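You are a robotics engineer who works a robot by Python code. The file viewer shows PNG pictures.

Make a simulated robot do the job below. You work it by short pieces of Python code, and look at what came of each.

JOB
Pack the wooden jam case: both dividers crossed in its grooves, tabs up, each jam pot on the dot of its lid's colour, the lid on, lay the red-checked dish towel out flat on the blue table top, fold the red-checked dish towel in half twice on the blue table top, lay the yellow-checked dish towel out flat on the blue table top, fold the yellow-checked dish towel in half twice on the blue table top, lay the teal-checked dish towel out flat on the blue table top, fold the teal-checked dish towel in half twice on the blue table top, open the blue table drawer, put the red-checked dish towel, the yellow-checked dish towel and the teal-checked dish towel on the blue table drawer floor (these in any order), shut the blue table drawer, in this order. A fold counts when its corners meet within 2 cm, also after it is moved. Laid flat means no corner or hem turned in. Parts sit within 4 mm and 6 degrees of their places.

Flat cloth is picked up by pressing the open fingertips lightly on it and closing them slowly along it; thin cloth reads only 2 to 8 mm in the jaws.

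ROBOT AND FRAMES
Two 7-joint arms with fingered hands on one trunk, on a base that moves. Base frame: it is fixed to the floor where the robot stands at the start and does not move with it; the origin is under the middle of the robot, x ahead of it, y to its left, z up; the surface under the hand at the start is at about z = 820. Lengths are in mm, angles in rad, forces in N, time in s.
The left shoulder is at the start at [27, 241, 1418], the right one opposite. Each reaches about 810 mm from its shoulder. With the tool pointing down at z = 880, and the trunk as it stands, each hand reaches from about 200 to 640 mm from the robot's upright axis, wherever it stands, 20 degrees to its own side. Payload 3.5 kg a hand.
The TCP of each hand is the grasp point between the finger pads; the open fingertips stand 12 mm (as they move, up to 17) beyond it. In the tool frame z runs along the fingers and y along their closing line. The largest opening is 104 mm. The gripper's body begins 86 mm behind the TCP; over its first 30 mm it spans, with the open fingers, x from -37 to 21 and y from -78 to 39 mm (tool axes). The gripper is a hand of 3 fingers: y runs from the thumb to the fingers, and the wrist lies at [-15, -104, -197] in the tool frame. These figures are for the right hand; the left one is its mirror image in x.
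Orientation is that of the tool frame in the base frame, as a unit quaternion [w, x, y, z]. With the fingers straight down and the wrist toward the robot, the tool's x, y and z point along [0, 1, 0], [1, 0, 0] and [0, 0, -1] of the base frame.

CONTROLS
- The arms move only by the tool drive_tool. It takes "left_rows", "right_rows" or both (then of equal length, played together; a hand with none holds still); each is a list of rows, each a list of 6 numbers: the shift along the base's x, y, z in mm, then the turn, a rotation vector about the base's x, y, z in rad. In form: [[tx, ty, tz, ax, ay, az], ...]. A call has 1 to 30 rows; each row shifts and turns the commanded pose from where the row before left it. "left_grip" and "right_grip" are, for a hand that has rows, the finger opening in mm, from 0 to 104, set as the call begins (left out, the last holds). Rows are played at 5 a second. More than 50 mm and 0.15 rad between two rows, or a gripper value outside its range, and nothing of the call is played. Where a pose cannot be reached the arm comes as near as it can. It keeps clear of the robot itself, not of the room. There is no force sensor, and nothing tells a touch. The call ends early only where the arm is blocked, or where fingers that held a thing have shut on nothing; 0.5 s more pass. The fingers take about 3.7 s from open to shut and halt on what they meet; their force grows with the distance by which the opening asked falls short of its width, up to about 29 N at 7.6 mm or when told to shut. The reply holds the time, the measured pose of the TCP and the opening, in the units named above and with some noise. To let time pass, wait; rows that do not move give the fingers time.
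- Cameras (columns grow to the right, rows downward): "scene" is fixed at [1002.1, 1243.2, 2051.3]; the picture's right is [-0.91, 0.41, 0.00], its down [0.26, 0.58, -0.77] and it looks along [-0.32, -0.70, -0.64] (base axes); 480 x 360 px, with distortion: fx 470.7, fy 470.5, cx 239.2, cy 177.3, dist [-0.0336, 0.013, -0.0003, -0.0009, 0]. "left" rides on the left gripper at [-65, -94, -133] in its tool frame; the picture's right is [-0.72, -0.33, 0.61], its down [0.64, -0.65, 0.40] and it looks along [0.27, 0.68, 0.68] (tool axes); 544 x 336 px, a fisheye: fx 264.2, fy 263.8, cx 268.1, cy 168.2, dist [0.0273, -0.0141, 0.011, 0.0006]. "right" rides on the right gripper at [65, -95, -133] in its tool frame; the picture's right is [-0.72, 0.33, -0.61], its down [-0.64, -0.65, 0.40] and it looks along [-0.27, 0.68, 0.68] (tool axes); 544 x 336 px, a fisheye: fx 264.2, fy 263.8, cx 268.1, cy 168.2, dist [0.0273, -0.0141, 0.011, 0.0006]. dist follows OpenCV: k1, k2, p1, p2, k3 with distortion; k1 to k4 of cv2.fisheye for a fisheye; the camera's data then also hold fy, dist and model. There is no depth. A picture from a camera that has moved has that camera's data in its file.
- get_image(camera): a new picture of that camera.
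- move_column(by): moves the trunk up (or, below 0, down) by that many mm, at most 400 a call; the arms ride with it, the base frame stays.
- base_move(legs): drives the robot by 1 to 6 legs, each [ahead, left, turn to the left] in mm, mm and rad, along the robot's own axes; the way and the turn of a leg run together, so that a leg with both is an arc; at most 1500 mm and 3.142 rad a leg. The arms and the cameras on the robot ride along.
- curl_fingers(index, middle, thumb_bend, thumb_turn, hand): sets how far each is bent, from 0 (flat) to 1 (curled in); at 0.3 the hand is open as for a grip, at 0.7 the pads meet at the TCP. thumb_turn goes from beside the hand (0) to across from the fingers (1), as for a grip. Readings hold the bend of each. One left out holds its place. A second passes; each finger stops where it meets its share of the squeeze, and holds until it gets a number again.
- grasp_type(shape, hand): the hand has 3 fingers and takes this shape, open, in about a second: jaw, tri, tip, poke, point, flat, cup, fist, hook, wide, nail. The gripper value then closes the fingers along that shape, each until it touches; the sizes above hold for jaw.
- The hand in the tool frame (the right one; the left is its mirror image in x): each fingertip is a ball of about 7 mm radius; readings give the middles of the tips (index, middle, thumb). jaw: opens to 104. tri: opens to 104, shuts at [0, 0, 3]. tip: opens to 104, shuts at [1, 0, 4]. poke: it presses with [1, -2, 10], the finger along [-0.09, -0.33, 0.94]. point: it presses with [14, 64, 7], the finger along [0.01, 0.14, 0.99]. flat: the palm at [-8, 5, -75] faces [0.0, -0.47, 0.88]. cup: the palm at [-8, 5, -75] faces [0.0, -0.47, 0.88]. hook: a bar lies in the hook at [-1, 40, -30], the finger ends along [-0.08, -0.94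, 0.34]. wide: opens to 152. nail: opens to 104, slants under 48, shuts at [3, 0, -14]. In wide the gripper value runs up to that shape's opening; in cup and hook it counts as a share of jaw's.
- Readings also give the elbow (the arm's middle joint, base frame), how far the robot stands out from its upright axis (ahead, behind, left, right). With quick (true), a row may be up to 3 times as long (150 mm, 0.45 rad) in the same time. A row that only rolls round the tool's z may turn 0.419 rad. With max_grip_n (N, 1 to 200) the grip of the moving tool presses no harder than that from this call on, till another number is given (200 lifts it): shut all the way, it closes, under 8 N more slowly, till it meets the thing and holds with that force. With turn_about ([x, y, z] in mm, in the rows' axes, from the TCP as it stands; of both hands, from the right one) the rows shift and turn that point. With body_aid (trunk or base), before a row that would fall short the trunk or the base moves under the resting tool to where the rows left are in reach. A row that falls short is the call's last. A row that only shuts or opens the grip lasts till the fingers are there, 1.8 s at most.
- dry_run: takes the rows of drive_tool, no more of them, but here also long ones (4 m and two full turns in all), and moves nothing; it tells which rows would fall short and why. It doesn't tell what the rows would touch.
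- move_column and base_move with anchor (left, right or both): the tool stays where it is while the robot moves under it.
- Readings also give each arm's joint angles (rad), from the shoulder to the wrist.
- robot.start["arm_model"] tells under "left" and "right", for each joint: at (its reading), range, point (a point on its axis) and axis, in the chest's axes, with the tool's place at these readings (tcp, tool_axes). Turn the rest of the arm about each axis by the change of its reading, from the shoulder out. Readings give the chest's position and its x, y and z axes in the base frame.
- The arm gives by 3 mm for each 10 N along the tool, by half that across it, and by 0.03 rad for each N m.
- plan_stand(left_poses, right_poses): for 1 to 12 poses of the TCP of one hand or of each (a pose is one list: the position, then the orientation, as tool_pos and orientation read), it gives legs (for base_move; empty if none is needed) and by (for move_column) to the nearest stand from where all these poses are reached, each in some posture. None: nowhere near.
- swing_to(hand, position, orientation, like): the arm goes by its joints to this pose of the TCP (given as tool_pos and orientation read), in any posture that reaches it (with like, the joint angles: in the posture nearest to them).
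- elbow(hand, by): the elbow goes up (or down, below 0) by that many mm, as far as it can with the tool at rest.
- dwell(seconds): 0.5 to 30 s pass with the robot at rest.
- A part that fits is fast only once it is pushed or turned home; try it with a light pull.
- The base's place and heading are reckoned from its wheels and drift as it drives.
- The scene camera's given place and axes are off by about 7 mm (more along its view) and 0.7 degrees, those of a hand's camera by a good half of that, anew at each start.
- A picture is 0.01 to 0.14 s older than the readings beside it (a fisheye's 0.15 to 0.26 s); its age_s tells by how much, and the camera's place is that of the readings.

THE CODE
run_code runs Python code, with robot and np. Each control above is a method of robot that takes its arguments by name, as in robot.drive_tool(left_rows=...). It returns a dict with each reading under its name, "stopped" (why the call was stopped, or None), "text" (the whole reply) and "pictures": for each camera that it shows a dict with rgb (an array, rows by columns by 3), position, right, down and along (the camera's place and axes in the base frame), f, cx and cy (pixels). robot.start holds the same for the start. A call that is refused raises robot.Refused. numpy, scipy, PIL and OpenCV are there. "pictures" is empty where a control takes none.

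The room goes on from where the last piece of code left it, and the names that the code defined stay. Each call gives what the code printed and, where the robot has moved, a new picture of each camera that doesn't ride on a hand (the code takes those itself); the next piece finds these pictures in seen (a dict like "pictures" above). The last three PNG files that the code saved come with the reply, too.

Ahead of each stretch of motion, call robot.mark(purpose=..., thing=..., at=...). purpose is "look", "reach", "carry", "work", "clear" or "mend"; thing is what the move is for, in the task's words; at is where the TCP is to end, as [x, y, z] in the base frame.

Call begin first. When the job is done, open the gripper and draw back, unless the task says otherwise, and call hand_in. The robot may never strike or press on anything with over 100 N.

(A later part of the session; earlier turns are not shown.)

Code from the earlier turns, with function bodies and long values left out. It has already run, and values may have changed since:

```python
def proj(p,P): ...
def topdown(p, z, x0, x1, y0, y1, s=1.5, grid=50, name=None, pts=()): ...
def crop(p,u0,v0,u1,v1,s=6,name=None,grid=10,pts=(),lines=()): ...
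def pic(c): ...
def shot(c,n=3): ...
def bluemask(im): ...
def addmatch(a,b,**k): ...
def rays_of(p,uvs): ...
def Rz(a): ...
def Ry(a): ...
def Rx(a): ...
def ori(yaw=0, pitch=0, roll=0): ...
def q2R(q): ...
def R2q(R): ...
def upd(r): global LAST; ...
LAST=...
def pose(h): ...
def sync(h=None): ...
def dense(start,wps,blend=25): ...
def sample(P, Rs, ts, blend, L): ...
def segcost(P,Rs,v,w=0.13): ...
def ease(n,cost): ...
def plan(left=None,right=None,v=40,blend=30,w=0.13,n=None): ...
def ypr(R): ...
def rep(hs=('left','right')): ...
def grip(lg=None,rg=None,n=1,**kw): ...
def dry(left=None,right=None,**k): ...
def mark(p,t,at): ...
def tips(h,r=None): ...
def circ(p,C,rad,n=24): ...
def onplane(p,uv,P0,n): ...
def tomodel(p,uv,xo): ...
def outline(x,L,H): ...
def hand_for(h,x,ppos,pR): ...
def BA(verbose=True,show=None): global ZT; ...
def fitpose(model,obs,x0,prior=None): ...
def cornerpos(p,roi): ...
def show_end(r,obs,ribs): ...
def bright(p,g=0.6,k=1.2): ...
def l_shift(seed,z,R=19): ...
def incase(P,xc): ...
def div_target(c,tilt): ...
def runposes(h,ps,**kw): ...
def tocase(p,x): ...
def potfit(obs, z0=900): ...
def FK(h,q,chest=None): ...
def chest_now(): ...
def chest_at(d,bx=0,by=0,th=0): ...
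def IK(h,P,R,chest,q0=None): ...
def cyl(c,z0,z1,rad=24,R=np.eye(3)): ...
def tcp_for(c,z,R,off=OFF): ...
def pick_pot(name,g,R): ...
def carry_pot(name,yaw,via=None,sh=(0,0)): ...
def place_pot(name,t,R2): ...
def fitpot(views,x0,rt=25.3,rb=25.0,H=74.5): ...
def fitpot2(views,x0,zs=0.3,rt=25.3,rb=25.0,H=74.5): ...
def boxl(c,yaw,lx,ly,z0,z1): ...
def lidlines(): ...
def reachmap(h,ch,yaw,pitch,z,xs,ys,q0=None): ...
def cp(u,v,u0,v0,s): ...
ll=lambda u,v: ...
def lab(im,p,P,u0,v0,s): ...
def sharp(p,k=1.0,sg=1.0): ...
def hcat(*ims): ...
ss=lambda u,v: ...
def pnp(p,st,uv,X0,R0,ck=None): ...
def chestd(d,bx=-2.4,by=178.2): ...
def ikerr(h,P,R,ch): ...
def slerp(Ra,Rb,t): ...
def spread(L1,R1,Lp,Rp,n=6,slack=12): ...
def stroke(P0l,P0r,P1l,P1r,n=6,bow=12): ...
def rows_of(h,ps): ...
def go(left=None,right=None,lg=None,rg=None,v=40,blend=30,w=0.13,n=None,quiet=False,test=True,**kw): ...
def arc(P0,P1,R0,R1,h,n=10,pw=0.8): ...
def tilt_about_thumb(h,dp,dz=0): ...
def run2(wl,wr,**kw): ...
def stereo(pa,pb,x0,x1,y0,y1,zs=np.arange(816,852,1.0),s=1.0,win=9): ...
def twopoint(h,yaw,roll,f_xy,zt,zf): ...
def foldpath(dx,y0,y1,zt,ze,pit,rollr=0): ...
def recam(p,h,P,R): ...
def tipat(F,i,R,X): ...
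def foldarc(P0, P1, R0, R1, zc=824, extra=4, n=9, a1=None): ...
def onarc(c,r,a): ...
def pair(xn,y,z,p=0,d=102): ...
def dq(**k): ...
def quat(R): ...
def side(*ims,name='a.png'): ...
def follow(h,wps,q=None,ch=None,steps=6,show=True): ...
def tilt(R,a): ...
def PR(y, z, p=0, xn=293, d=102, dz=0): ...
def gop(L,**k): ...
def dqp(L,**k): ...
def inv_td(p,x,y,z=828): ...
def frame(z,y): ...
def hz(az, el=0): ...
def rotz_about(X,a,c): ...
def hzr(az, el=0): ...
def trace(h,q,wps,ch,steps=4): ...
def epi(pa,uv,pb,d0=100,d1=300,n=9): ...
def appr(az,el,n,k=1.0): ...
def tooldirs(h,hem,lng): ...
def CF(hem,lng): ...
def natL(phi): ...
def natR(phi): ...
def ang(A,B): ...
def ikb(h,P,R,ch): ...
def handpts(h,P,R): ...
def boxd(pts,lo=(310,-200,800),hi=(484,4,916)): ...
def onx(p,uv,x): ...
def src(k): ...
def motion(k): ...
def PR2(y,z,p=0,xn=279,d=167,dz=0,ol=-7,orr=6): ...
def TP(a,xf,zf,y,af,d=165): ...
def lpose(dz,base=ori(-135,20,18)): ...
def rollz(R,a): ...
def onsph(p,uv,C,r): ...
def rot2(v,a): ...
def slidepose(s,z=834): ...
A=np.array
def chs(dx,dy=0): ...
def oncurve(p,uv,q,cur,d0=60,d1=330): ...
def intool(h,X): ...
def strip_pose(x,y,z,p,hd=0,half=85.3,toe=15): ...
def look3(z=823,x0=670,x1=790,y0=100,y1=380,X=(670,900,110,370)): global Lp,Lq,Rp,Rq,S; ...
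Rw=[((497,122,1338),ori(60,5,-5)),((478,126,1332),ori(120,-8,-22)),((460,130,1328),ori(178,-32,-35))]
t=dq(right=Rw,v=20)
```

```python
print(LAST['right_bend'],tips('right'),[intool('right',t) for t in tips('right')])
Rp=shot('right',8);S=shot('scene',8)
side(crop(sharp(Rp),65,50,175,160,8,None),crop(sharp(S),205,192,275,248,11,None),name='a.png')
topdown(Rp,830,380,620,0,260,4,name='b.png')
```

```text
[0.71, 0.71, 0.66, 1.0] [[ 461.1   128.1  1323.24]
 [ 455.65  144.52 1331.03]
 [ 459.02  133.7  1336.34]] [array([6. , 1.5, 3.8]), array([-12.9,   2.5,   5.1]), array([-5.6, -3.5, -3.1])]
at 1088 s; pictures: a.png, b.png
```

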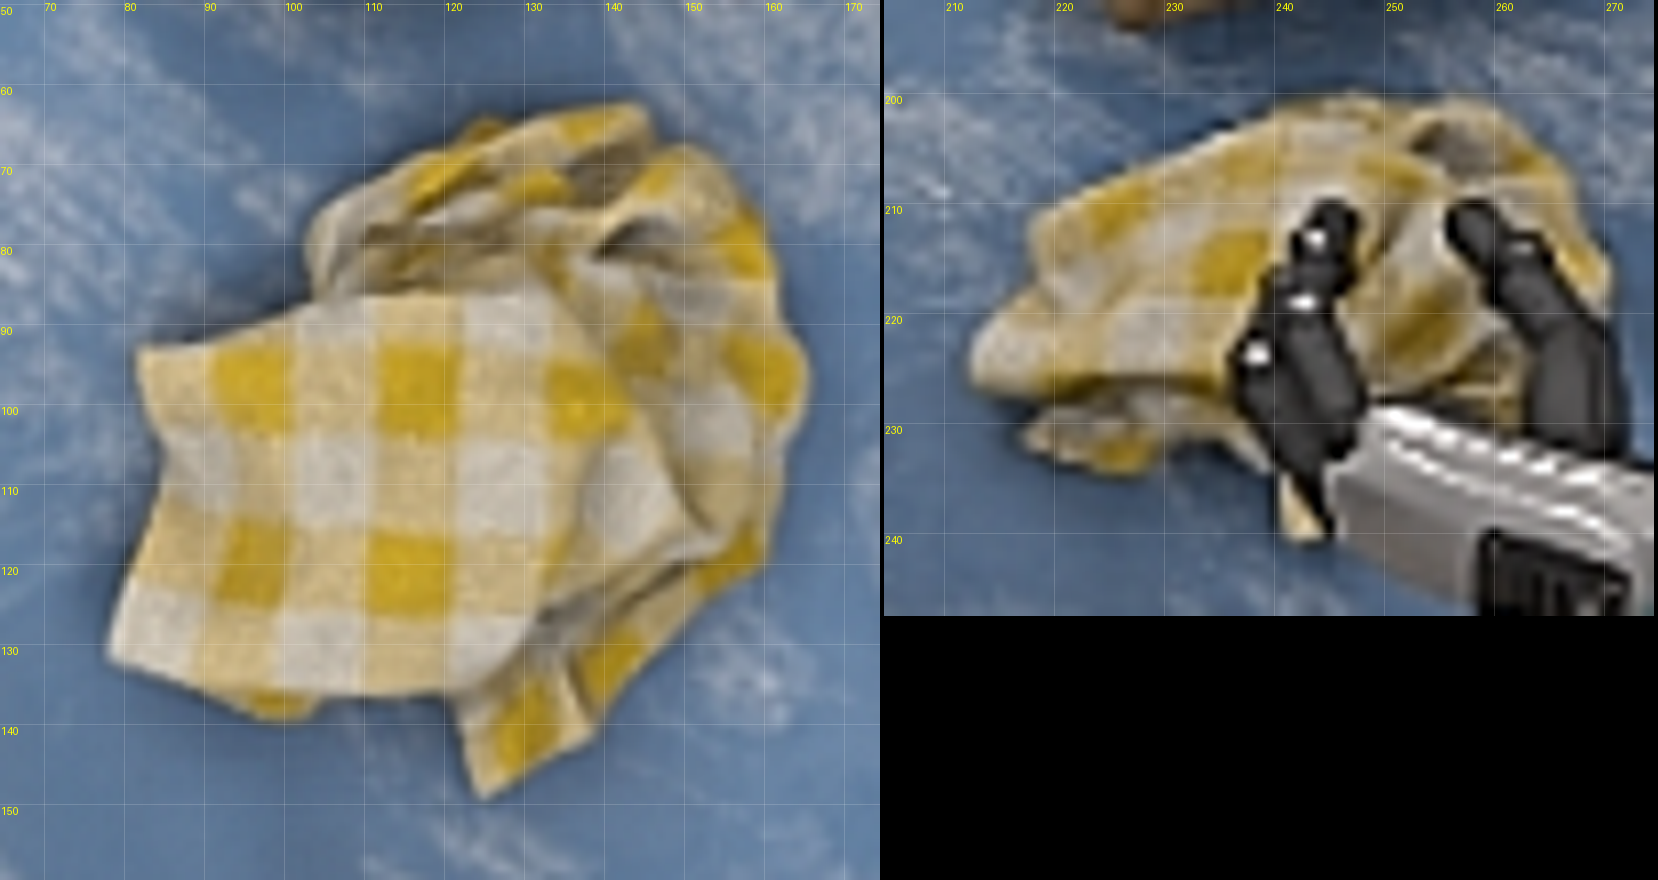

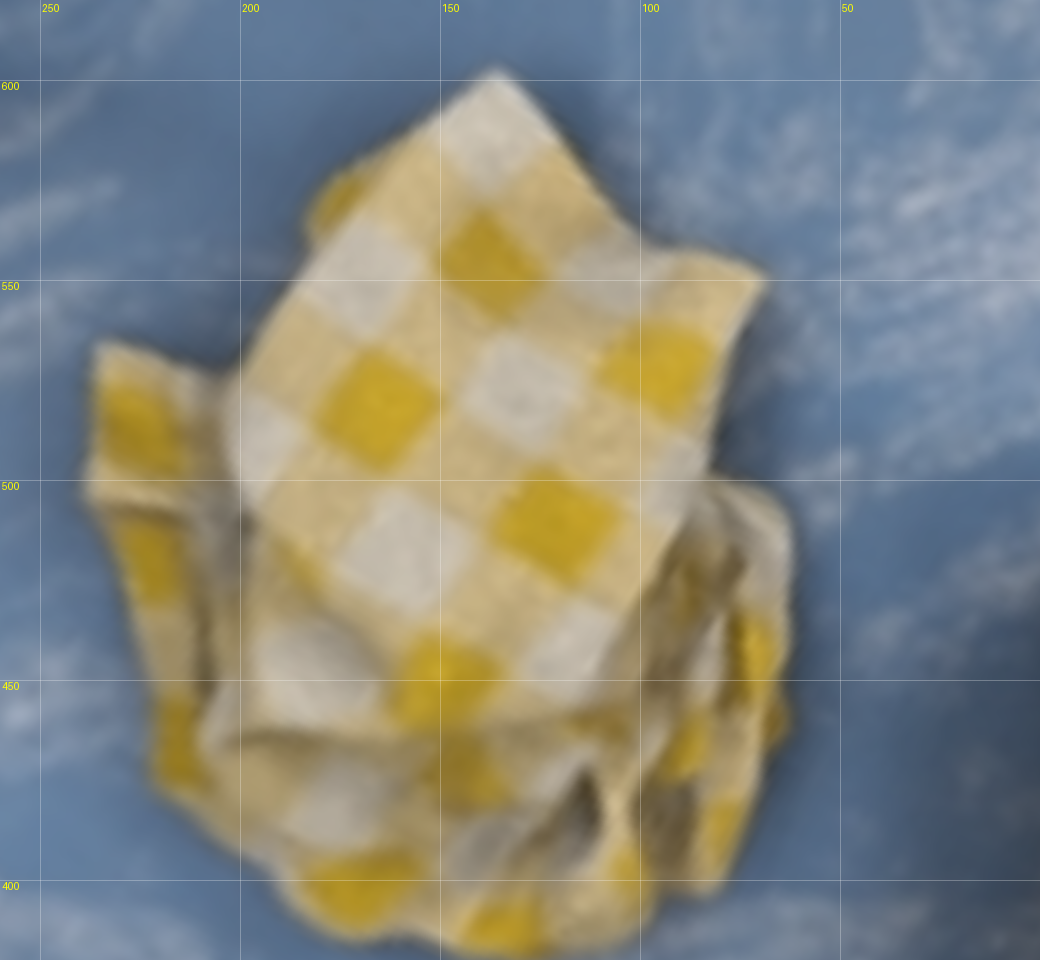

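```python
Lw=[(A([535,300,1010.]),ori(-10,5,-50)),(A([498,228,885.]),ori(-5,5,-5))]
Rw=[(A([490,70,1270.]),ori(130,0,-15)),(A([540,-10,1170.]),ori(75,30,15)),(A([570,-60,1100.]),ori(30,15,55))]
print(dq(left=Lw,right=Rw,v=28)); follow('left',Lw); follow('right',Rw)
mark('mend','yellow-checked dish towel',[500,225,830])
go(left=Lw,right=Rw,v=28,w=0.14,lg=34,rg=22)
S=shot('scene',4);Lp=shot('left',5);Rp=shot('right',3)
side(crop(sharp(Lp),250,100,480,336,4,None),topdown(Lp,821,440,570,170,270,6),name='a.png')
crop(Rp,0,0,544,336,2,'b.png')
```

```text
every row is in reach
   [ 535.  300. 1010.] [ 1.06  1.01 -0.73  2.09  1.4  -0.83  0.99] 0.0 [ 264.  667. 1026.]
   [498. 228. 885.] [ 1.25  0.49 -1.25  2.21  0.49 -1.7   1.37] 0.0 [361. 539. 994.]
   [ 490.   70. 1270.] [ 2.36  0.41 -1.37  0.98  2.51 -1.87 -1.32] 0.0 [ 346. -154. 1290.]
   [ 540.  -10. 1170.] [ 2.04  0.93 -1.46  1.32  2.7  -1.31 -0.82] 0.0 [ 305. -283. 1182.]
   [ 570.  -60. 1100.] [ 1.91  1.1  -1.63  1.37  2.81 -1.07 -0.33] 0.0 [ 270. -315. 1146.]
t 1093.5 rows 24 stopped None
left [495.4 228.  886.5] [-5.   5.1 -5.1] w 32.1 err [-2.6  0.   1.5] [-0.1 -0.1  0. ] q [1.31, 0.5, -1.31, 2.22, 0.53, -1.68, 1.43] elb [367.0, 543.0, 1008.0]
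right [ 569.   -58.7 1101.3] [30.  14.8 55.2] w 20.6 err [-1.   1.3  1.3] [0.1 0.3 0. ] q [1.63, 1.08, -1.2, 1.38, 2.58, -1.13, -0.18] elb [274.0, -313.0, 1112.0]
at 1093 s; pictures: scene, a.png, b.png
```

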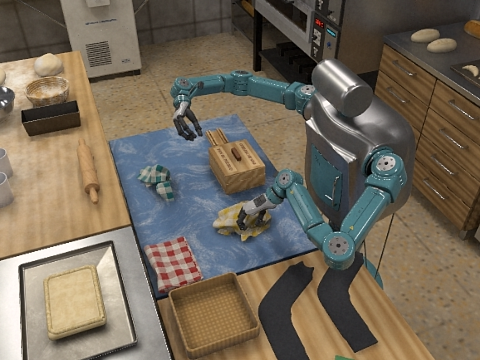

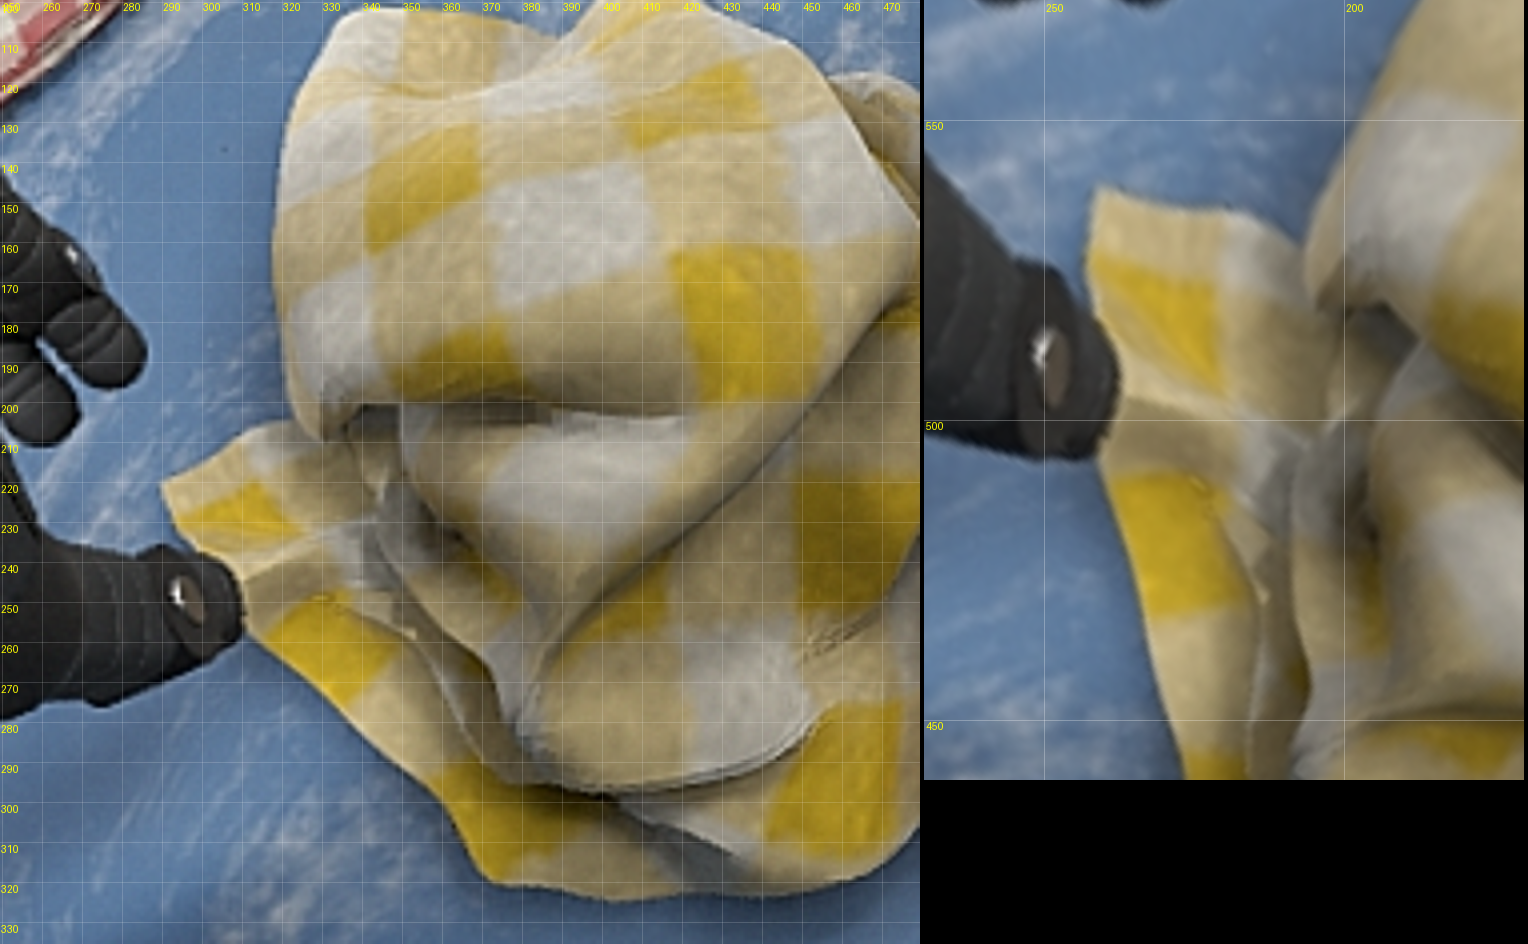

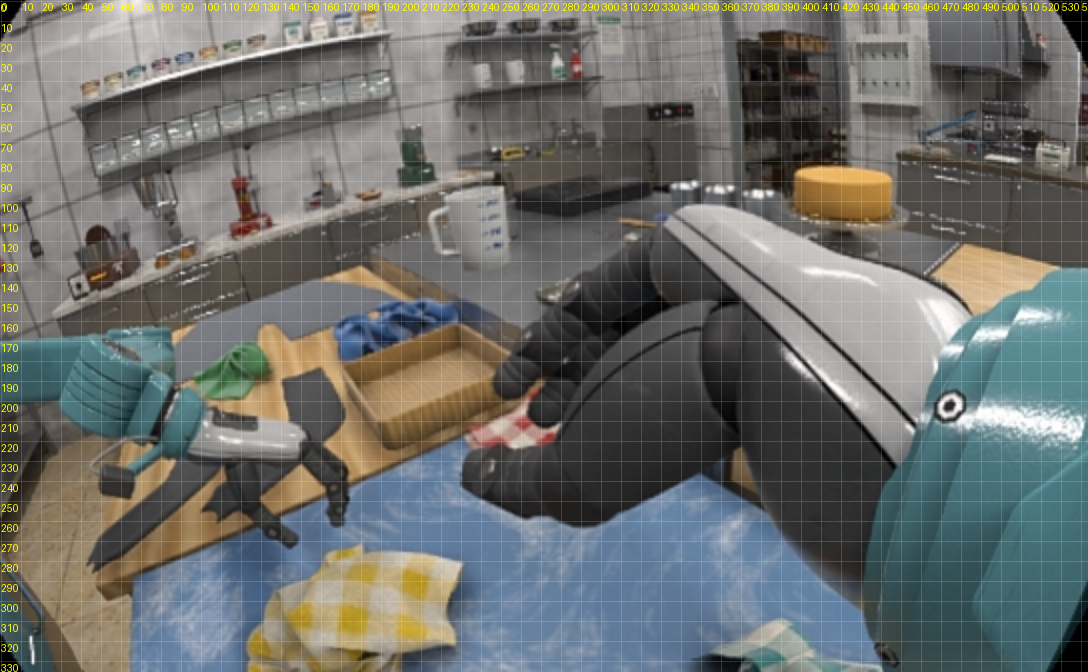

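```python
RY=ori(-5,0,0)
mark('mend','yellow-checked dish towel',[510,226,829])
go(left=[(A([513,226,852.]),RY),(A([513,226,827.5]),RY)],lg=28,v=10,blend=8)
print(tips('left'))
L1_=shot('left',2)
grip(lg=0,n=5,max_grip_n=20); print(tips('left'))
go(left=[(A([513,228,865.]),RY)],v=10)
Lp=shot('left',3);Rp=shot('right',3)
side(crop(bright(L1_,0.8,1.1),240,160,380,300,5,None),crop(bright(Lp,0.8,1.1),240,160,380,300,5,None),name='a.png')
crop(sharp(Rp),120,230,240,336,8,'b.png')
```

```text
t 1095.5 rows 8 stopped None
left [510.2 225.1 832.4] [-5.1  0.1 -0.1] w 27.7 err [-2.8 -0.9  4.9] [-0.1 -0.1 -0.1] q [1.29, 0.44, -1.39, 2.04, 0.52, -1.62, 1.37] elb [369.0, 525.0, 996.0]
[[530.   217.4  827.94]
 [531.69 234.12 829.02]
 [489.13 227.48 828.87]]
t 1098.2 stopped None [('left', 0.0, [511.1, 224.8, 832.8])]
[[514.29 218.68 829.94]
 [515.2  235.57 828.69]
 [505.54 225.39 830.87]]
t 1100.0 rows 6 stopped None
left [511.  227.8 866.5] [-4.9  0.2  0. ] w 0.0 err [-2.  -0.2  1.5] [-0.  -0.2  0.1] q [1.34, 0.44, -1.32, 2.07, 0.6, -1.69, 1.35] elb [376.0, 525.0, 1010.0]
at 1101 s; pictures: scene, a.png, b.png
```

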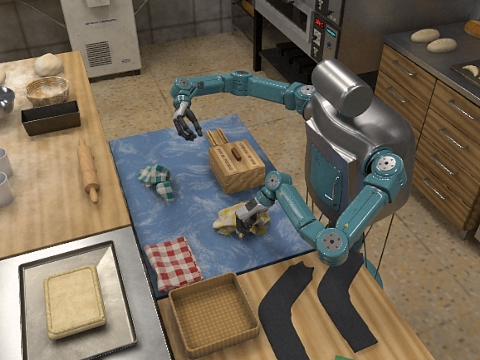

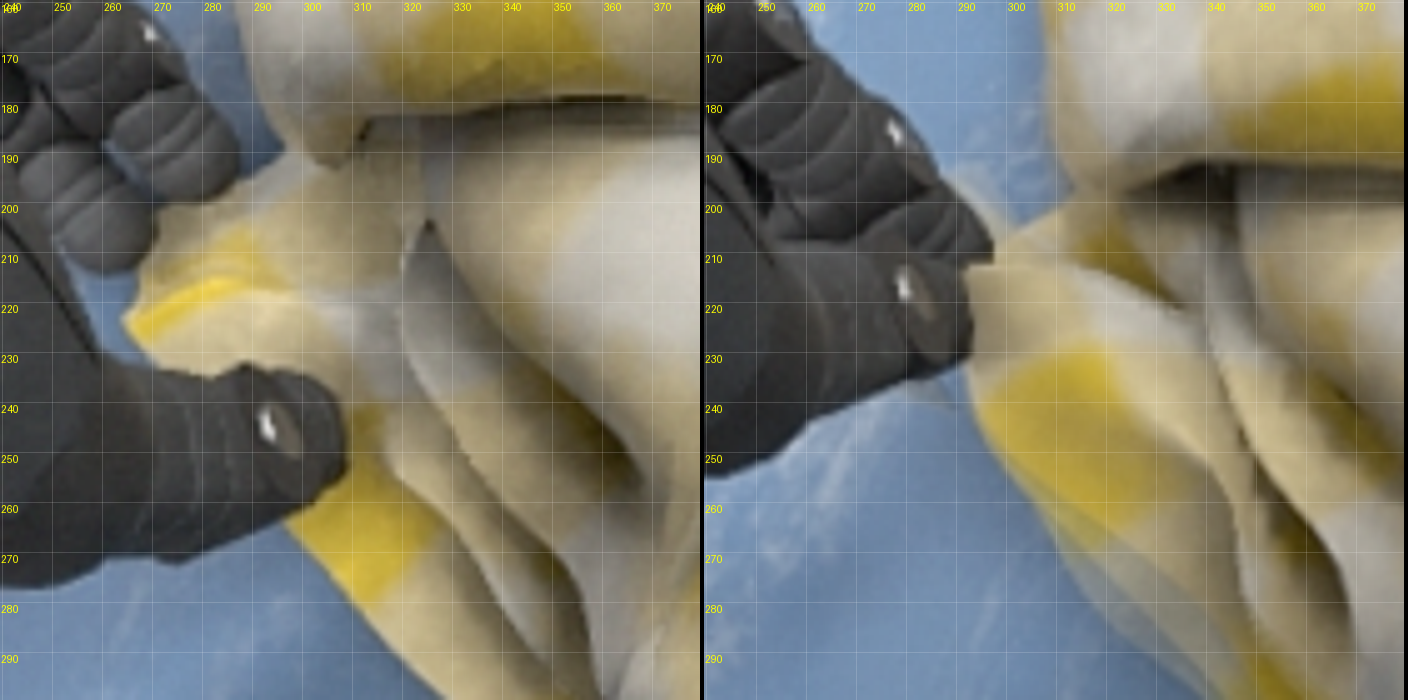

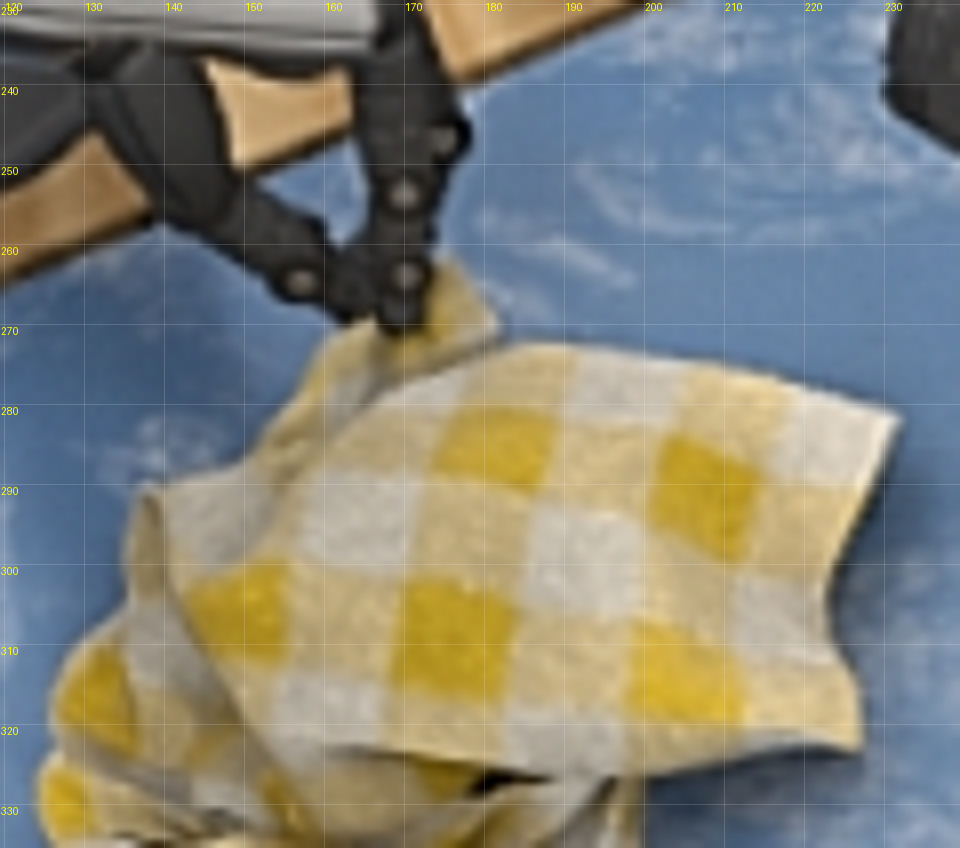

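```python
Lw=[(A([512,235,960.]),ori(-15,3,0)),(A([508,240,1100.]),ori(-45,8,6)),(A([505,240,1235.]),ori(-75,12,12))]
Rw=[(A([575,-55,1050.]),ori(25,10,65)),(A([575,-50,1000.]),ori(18,5,78)),(A([575,-45,985.]),hzr(100,0))]
print(dq(left=Lw,right=Rw,v=25)); follow('left',Lw); follow('right',Rw); print([round(boxd(handpts('right',*w))) for w in Rw])
```

```text
every row is in reach
   [512. 235. 960.] [ 1.49  0.5  -1.17  2.16  0.82 -1.7   1.17] 0.0 [ 385.  542. 1058.]
   [ 508.  240. 1100.] [ 1.71  0.55 -0.92  2.06  1.25 -1.58  0.58] 0.0 [ 385.  560. 1126.]
   [ 505.  240. 1235.] [ 1.91  0.44 -0.71  1.65  1.62 -1.61 -0.06] 0.0 [ 390.  534. 1184.]
   [ 575.  -55. 1050.] [ 1.48  1.08 -1.22  1.36  2.69 -1.06 -0.2 ] 0.0 [ 272. -312. 1087.]
   [ 575.  -50. 1000.] [ 1.23  1.07 -1.13  1.38  2.83 -0.96 -0.23] 0.0 [ 259. -311. 1049.]
   [575. -45. 985.] [ 0.89  1.04 -0.82  1.47  2.83 -0.82 -0.12] 0.0 [ 233. -309. 1006.]
[137, 75, 43]
at 1104 s; pictures: scene
```

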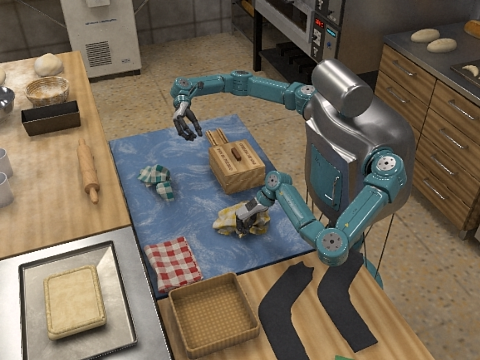

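```python
Rw=[(A([572,-55,1070.]),ori(25,10,62)),(A([570,-50,1040.]),ori(18,5,72)),(A([565,-45,1020.]),hzr(102,-10))]
mark('mend','yellow-checked dish towel',[505,240,1335])
go(left=Lw,right=Rw,v=25,quiet=True)
r=upd(robot.move_column(by=100)); sync(); rep(); print(chest_now()[0])
upd(robot.dwell(seconds=4))
S=shot('scene',3);Lp=shot('left',2);Rp=shot('right',3)
side(crop(bright(sharp(S),.7,1.2),205,100,295,255,5,None),crop(bright(Rp,.7,1.2),0,40,300,336,3,None),name='a.png')
crop(bright(Lp,.7,1.2),200,120,544,336,3,'b.png')
```

```text
left [ 503.7  239.8 1335.3] [-75.   11.7  11.8] w 0.0 err [0. 0. 0.] [0. 0. 0.] q [1.76, 0.34, -0.61, 1.53, 1.5, -1.7, -0.16] elb [370.0, 507.0, 1273.0]
right [ 565.   -43.6 1119.8] [11.9  0.1 80. ] w 20.6 err [0. 0. 0.] [0. 0. 0.] q [0.74, 0.74, -0.23, 1.43, 2.02, -1.15, 0.37] elb [235.0, -257.0, 1059.0]
[  61.9  183.  1229. ]
at 1116 s; pictures: scene, a.png, b.png
```

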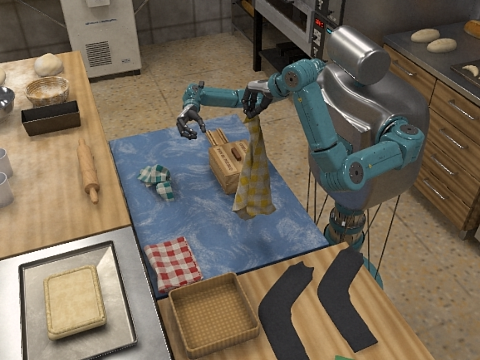

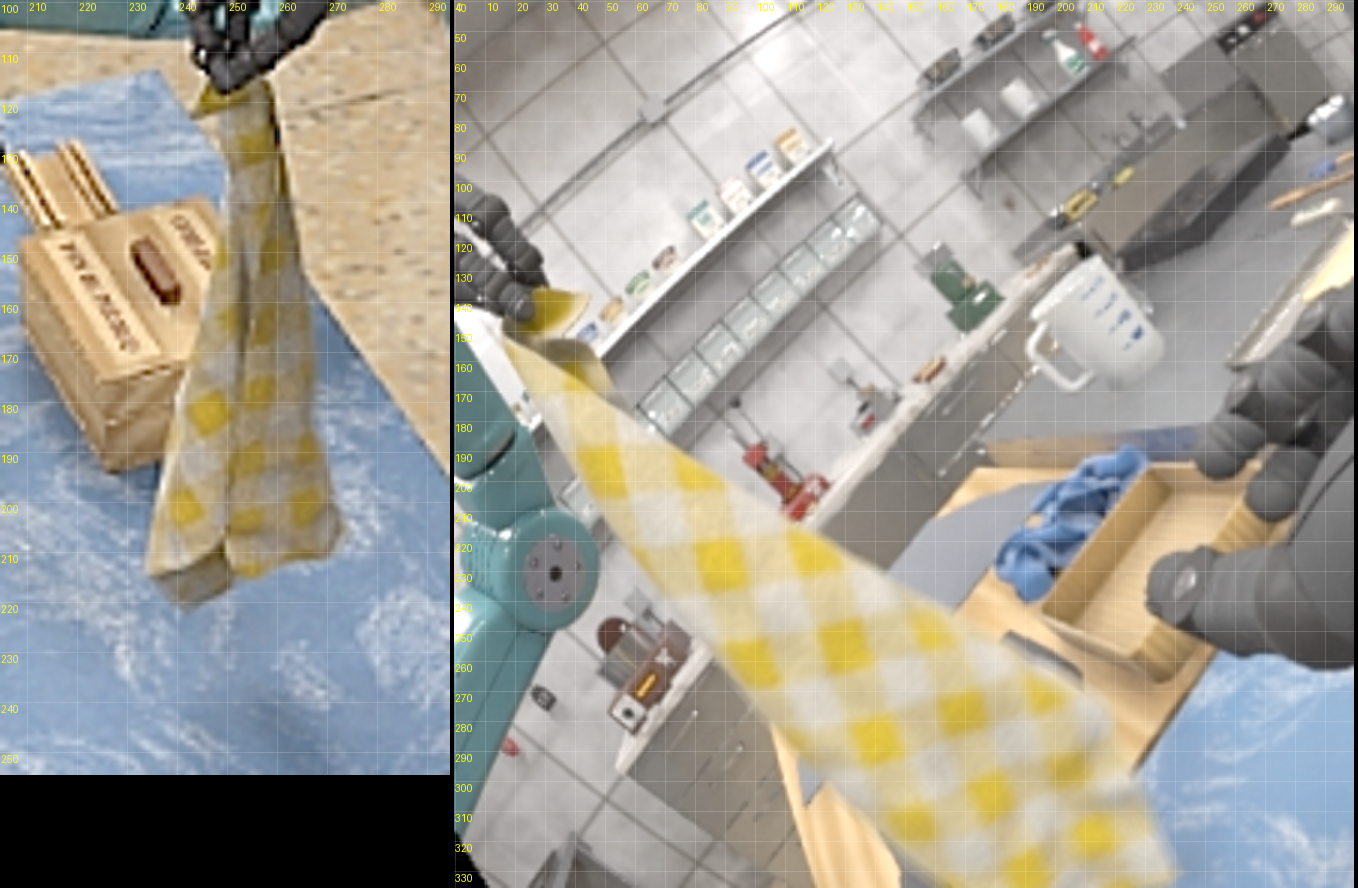

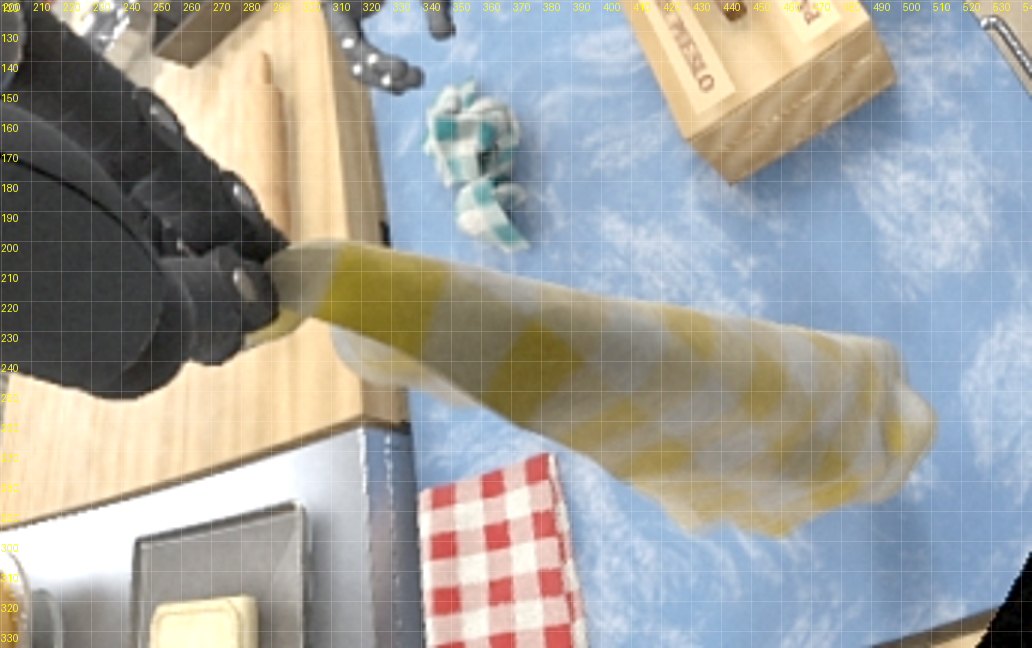

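```python
Lw=[(A([505,240,1340.]),ori(-110,10,32)),(A([505,240,1345.]),ori(-145,0,55))]
print(dq(left=Lw,v=25)); follow('left',Lw)
mark('mend','yellow-checked dish towel',[505,240,1345])
go(left=Lw,v=25,w=0.13)
upd(robot.dwell(seconds=4))
S=shot('scene',3);Lp=shot('left',2);Rp=shot('right',3)
side(crop(bright(sharp(S),.7,1.2),205,100,295,255,5,None),crop(bright(Rp,.7,1.2),0,40,300,336,3,None),name='a.png')
crop(bright(Lp,.7,1.2),200,120,544,336,3,'b.png')
```

```text
every row is in reach
   [ 505.  240. 1340.] [ 1.68  0.32 -0.5   1.48  1.67 -1.69 -0.83] 0.0 [ 373.  504. 1253.]
   [ 505.  240. 1345.] [ 1.6   0.27 -0.35  1.37  1.85 -1.78 -1.58] 0.0 [ 378.  493. 1230.]
t 1120.5 rows 12 stopped None
left [ 504.   239.1 1345.6] [-145.3    0.3   55.2] w 0.0 err [-1.  -0.9  0.6] [-0.3  0.2 -0.3] q [1.6, 0.27, -0.35, 1.37, 1.86, -1.78, -1.58] elb [378.0, 492.0, 1229.0]
at 1126 s; pictures: scene, a.png, b.png
```

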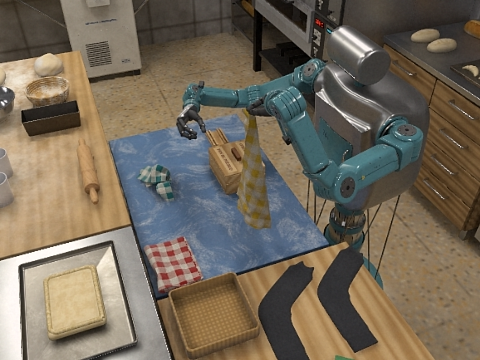

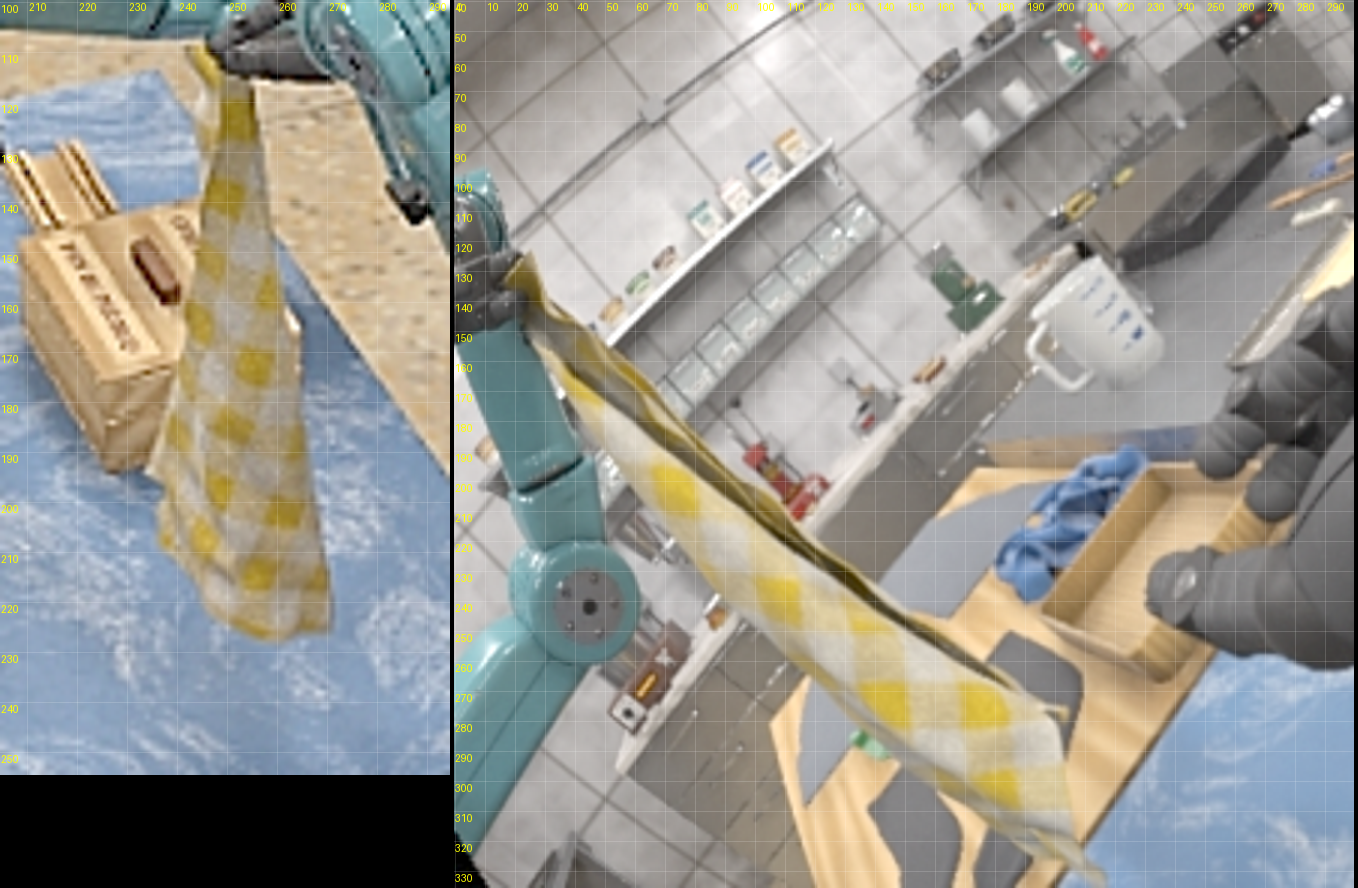

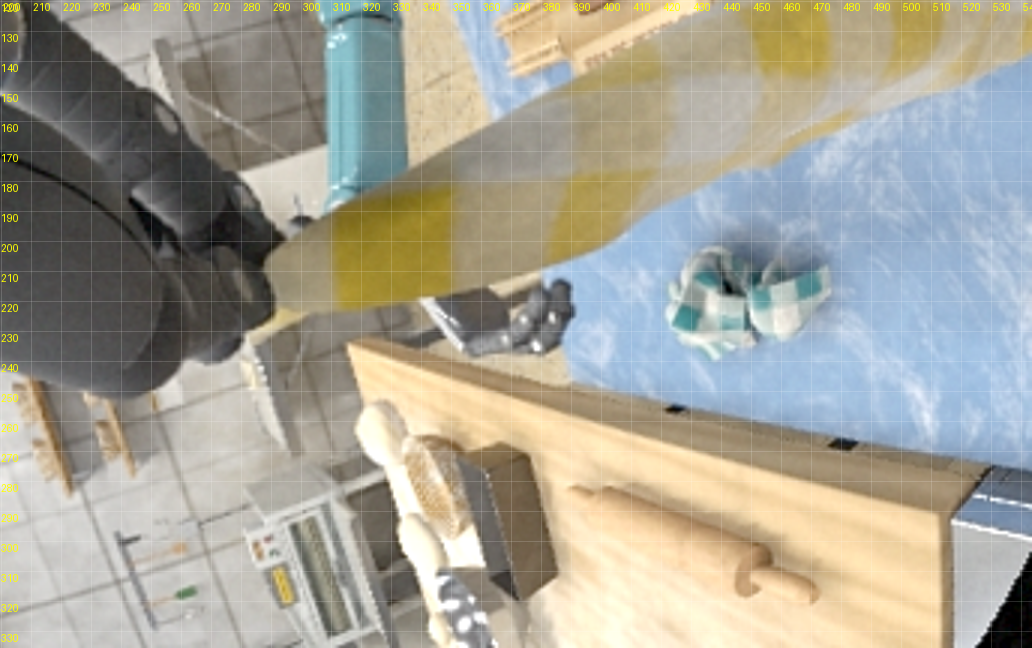

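```python
Rp=shot('right',8);S=shot('scene',8)
crop(bright(sharp(Rp),.55,1.15),10,110,230,336,6,'a.png')
side(crop(bright(sharp(S),.7,1.2),222,160,277,235,12,None),crop(bright(sharp(Rp),.55,1.15),150,230,230,336,8,None),name='b.png')
J=np.mean(tips('left'),0)
for uv in ((204,278),(216,334),(150,243)):
    print([(x.round().tolist(),proj(S,x).round().tolist(),round(np.linalg.norm(x-J))) for x in epi(Rp,uv,None,320,470,6)])
```

```text
[([524.0, 93.0, 1051.0], [225.0, 165.0], 330), ([527.0, 119.0, 1036.0], [228.0, 173.0], 333), ([530.0, 145.0, 1021.0], [230.0, 181.0], 339), ([533.0, 171.0, 1007.0], [232.0, 189.0], 347), ([535.0, 197.0, 992.0], [235.0, 197.0], 358), ([538.0, 223.0, 977.0], [237.0, 206.0], 371)]
[([476.0, 68.0, 1012.0], [235.0, 166.0], 376), ([474.0, 92.0, 993.0], [238.0, 174.0], 383), ([472.0, 116.0, 975.0], [242.0, 182.0], 392), ([470.0, 139.0, 957.0], [245.0, 189.0], 403), ([469.0, 163.0, 938.0], [248.0, 197.0], 416), ([467.0, 187.0, 920.0], [251.0, 205.0], 431)]
[([520.0, 122.0, 1119.0], [230.0, 154.0], 255), ([522.0, 151.0, 1111.0], [232.0, 161.0], 252), ([525.0, 179.0, 1102.0], [235.0, 168.0], 252), ([527.0, 208.0, 1094.0], [238.0, 175.0], 255), ([530.0, 237.0, 1086.0], [241.0, 183.0], 262), ([532.0, 266.0, 1078.0], [245.0, 190.0], 272)]
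at 1126 s; pictures: a.png, b.png
```

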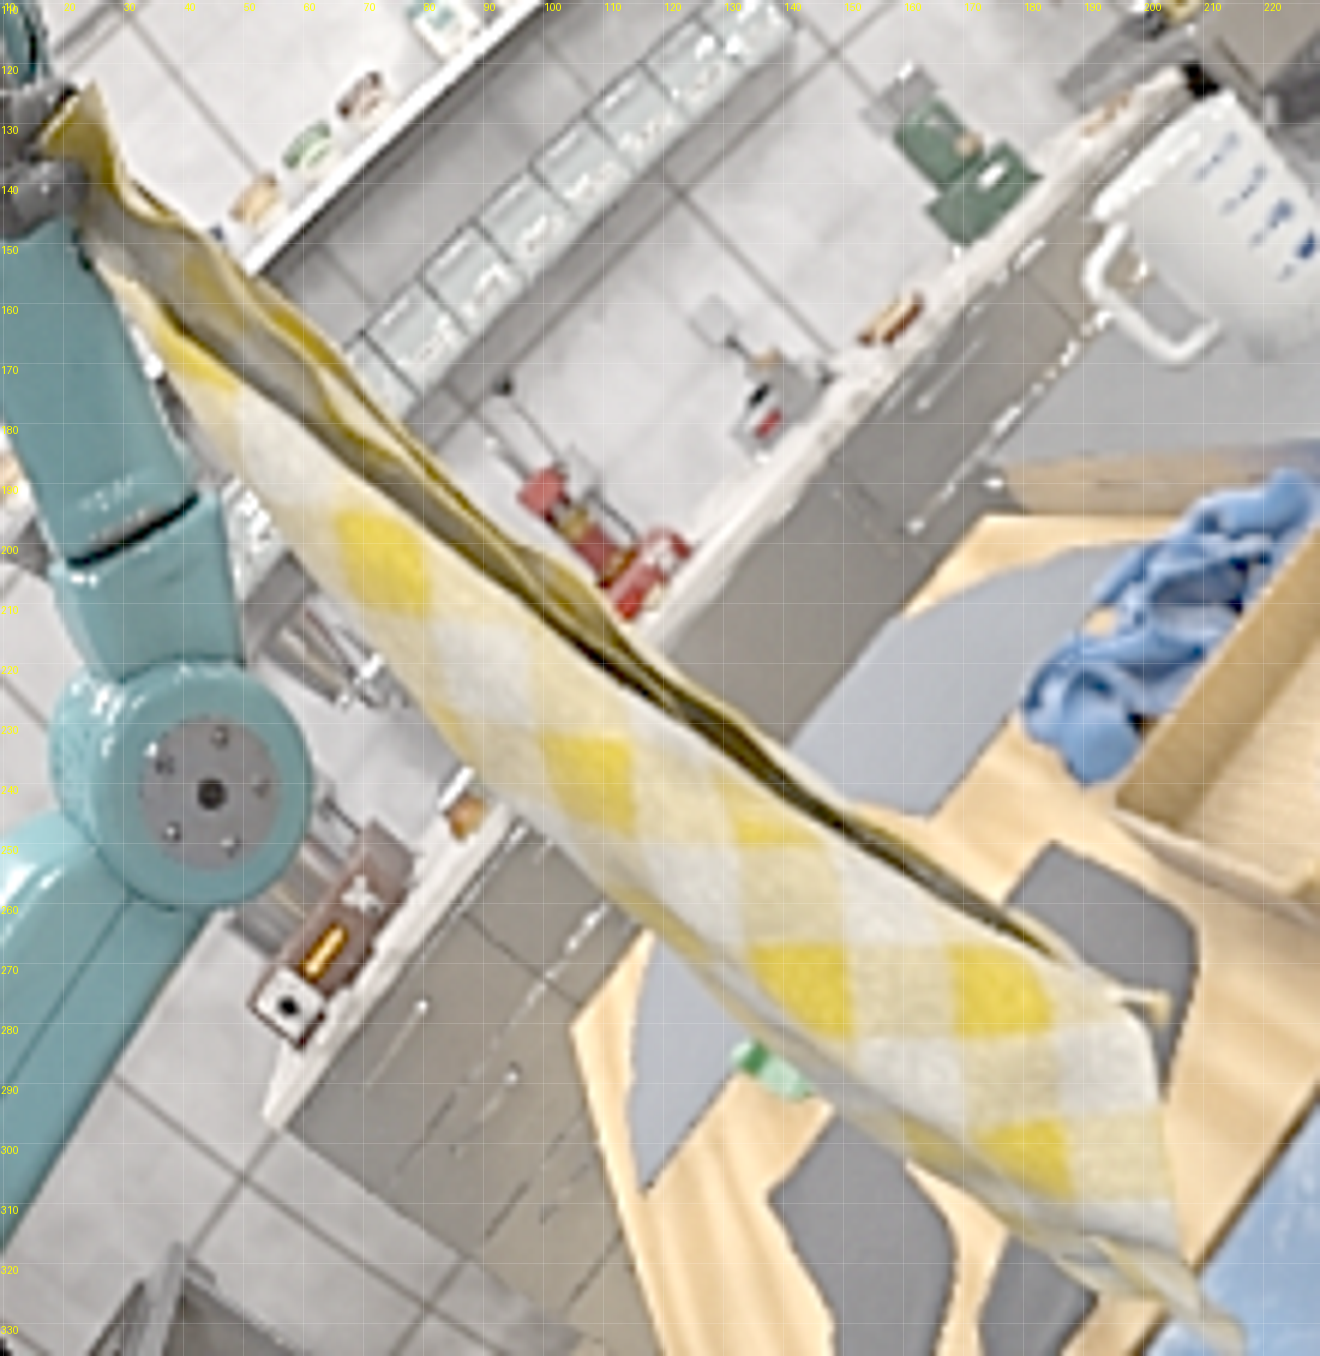

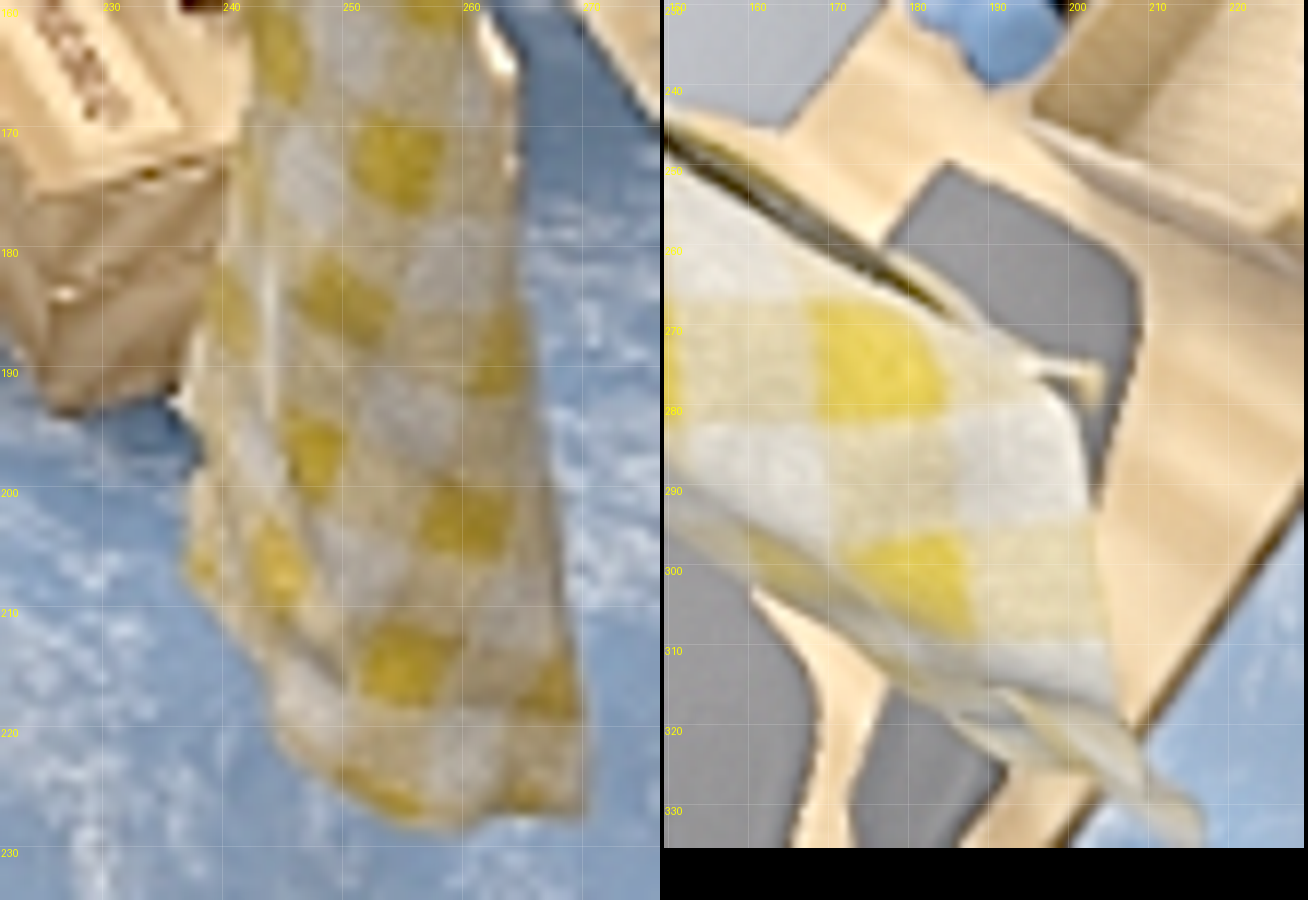

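```python
Lw=[(A([530,240,1420.]),ori(-140,0,55))]
K4=A([566,226,1051.]); R=hzr(98,0)
Rw=[(K4-135*R[:,2]+A([0,0,4]),R)]
print(dq(left=Lw,right=Rw,v=14,w=0.08)); follow('left',Lw); follow('right',Rw); print(boxd(handpts('right',*Rw[0])))
mark('mend','yellow-checked dish towel',K4)
go(left=Lw,right=Rw,v=14,w=0.08,rg=22)
upd(robot.dwell(seconds=3))
S=shot('scene',3);Rp=shot('right',4);RA=Rp
side(crop(bright(sharp(S),.7,1.2),210,150,280,230,9,None,pts=[K4]),crop(bright(sharp(Rp),.6,1.2),110,170,260,320,6,None,pts=[K4]),name='a.png')
```

```text
every row is in reach
   [ 530.  240. 1420.] [ 1.87  0.21 -0.39  1.02  1.79 -1.8  -1.63] 0.0 [ 370.  473. 1309.]
   [ 584.79   92.31 1055.  ] [ 0.62  0.43 -0.35  1.45  1.9  -0.82  0.33] 0.0 [ 238. -177.  998.]
78.17881339627681
t 1128.6 rows 13 stopped None
left [ 528.7  239.4 1421.3] [-140.1    0.2   55. ] w 0.0 err [-1.3 -0.6  1.3] [-0.1  0.1 -0.1] q [1.89, 0.24, -0.47, 1.02, 1.86, -1.76, -1.64] elb [367.0, 481.0, 1313.0]
right [ 584.8   92.  1055.9] [ 8.   0.1 89.9] w 20.6 err [ 0.  -0.3  0.9] [-0.1 -0.1  0. ] q [0.62, 0.43, -0.34, 1.46, 1.88, -0.83, 0.34] elb [239.0, -175.0, 996.0]
at 1132 s; pictures: scene, a.png
```

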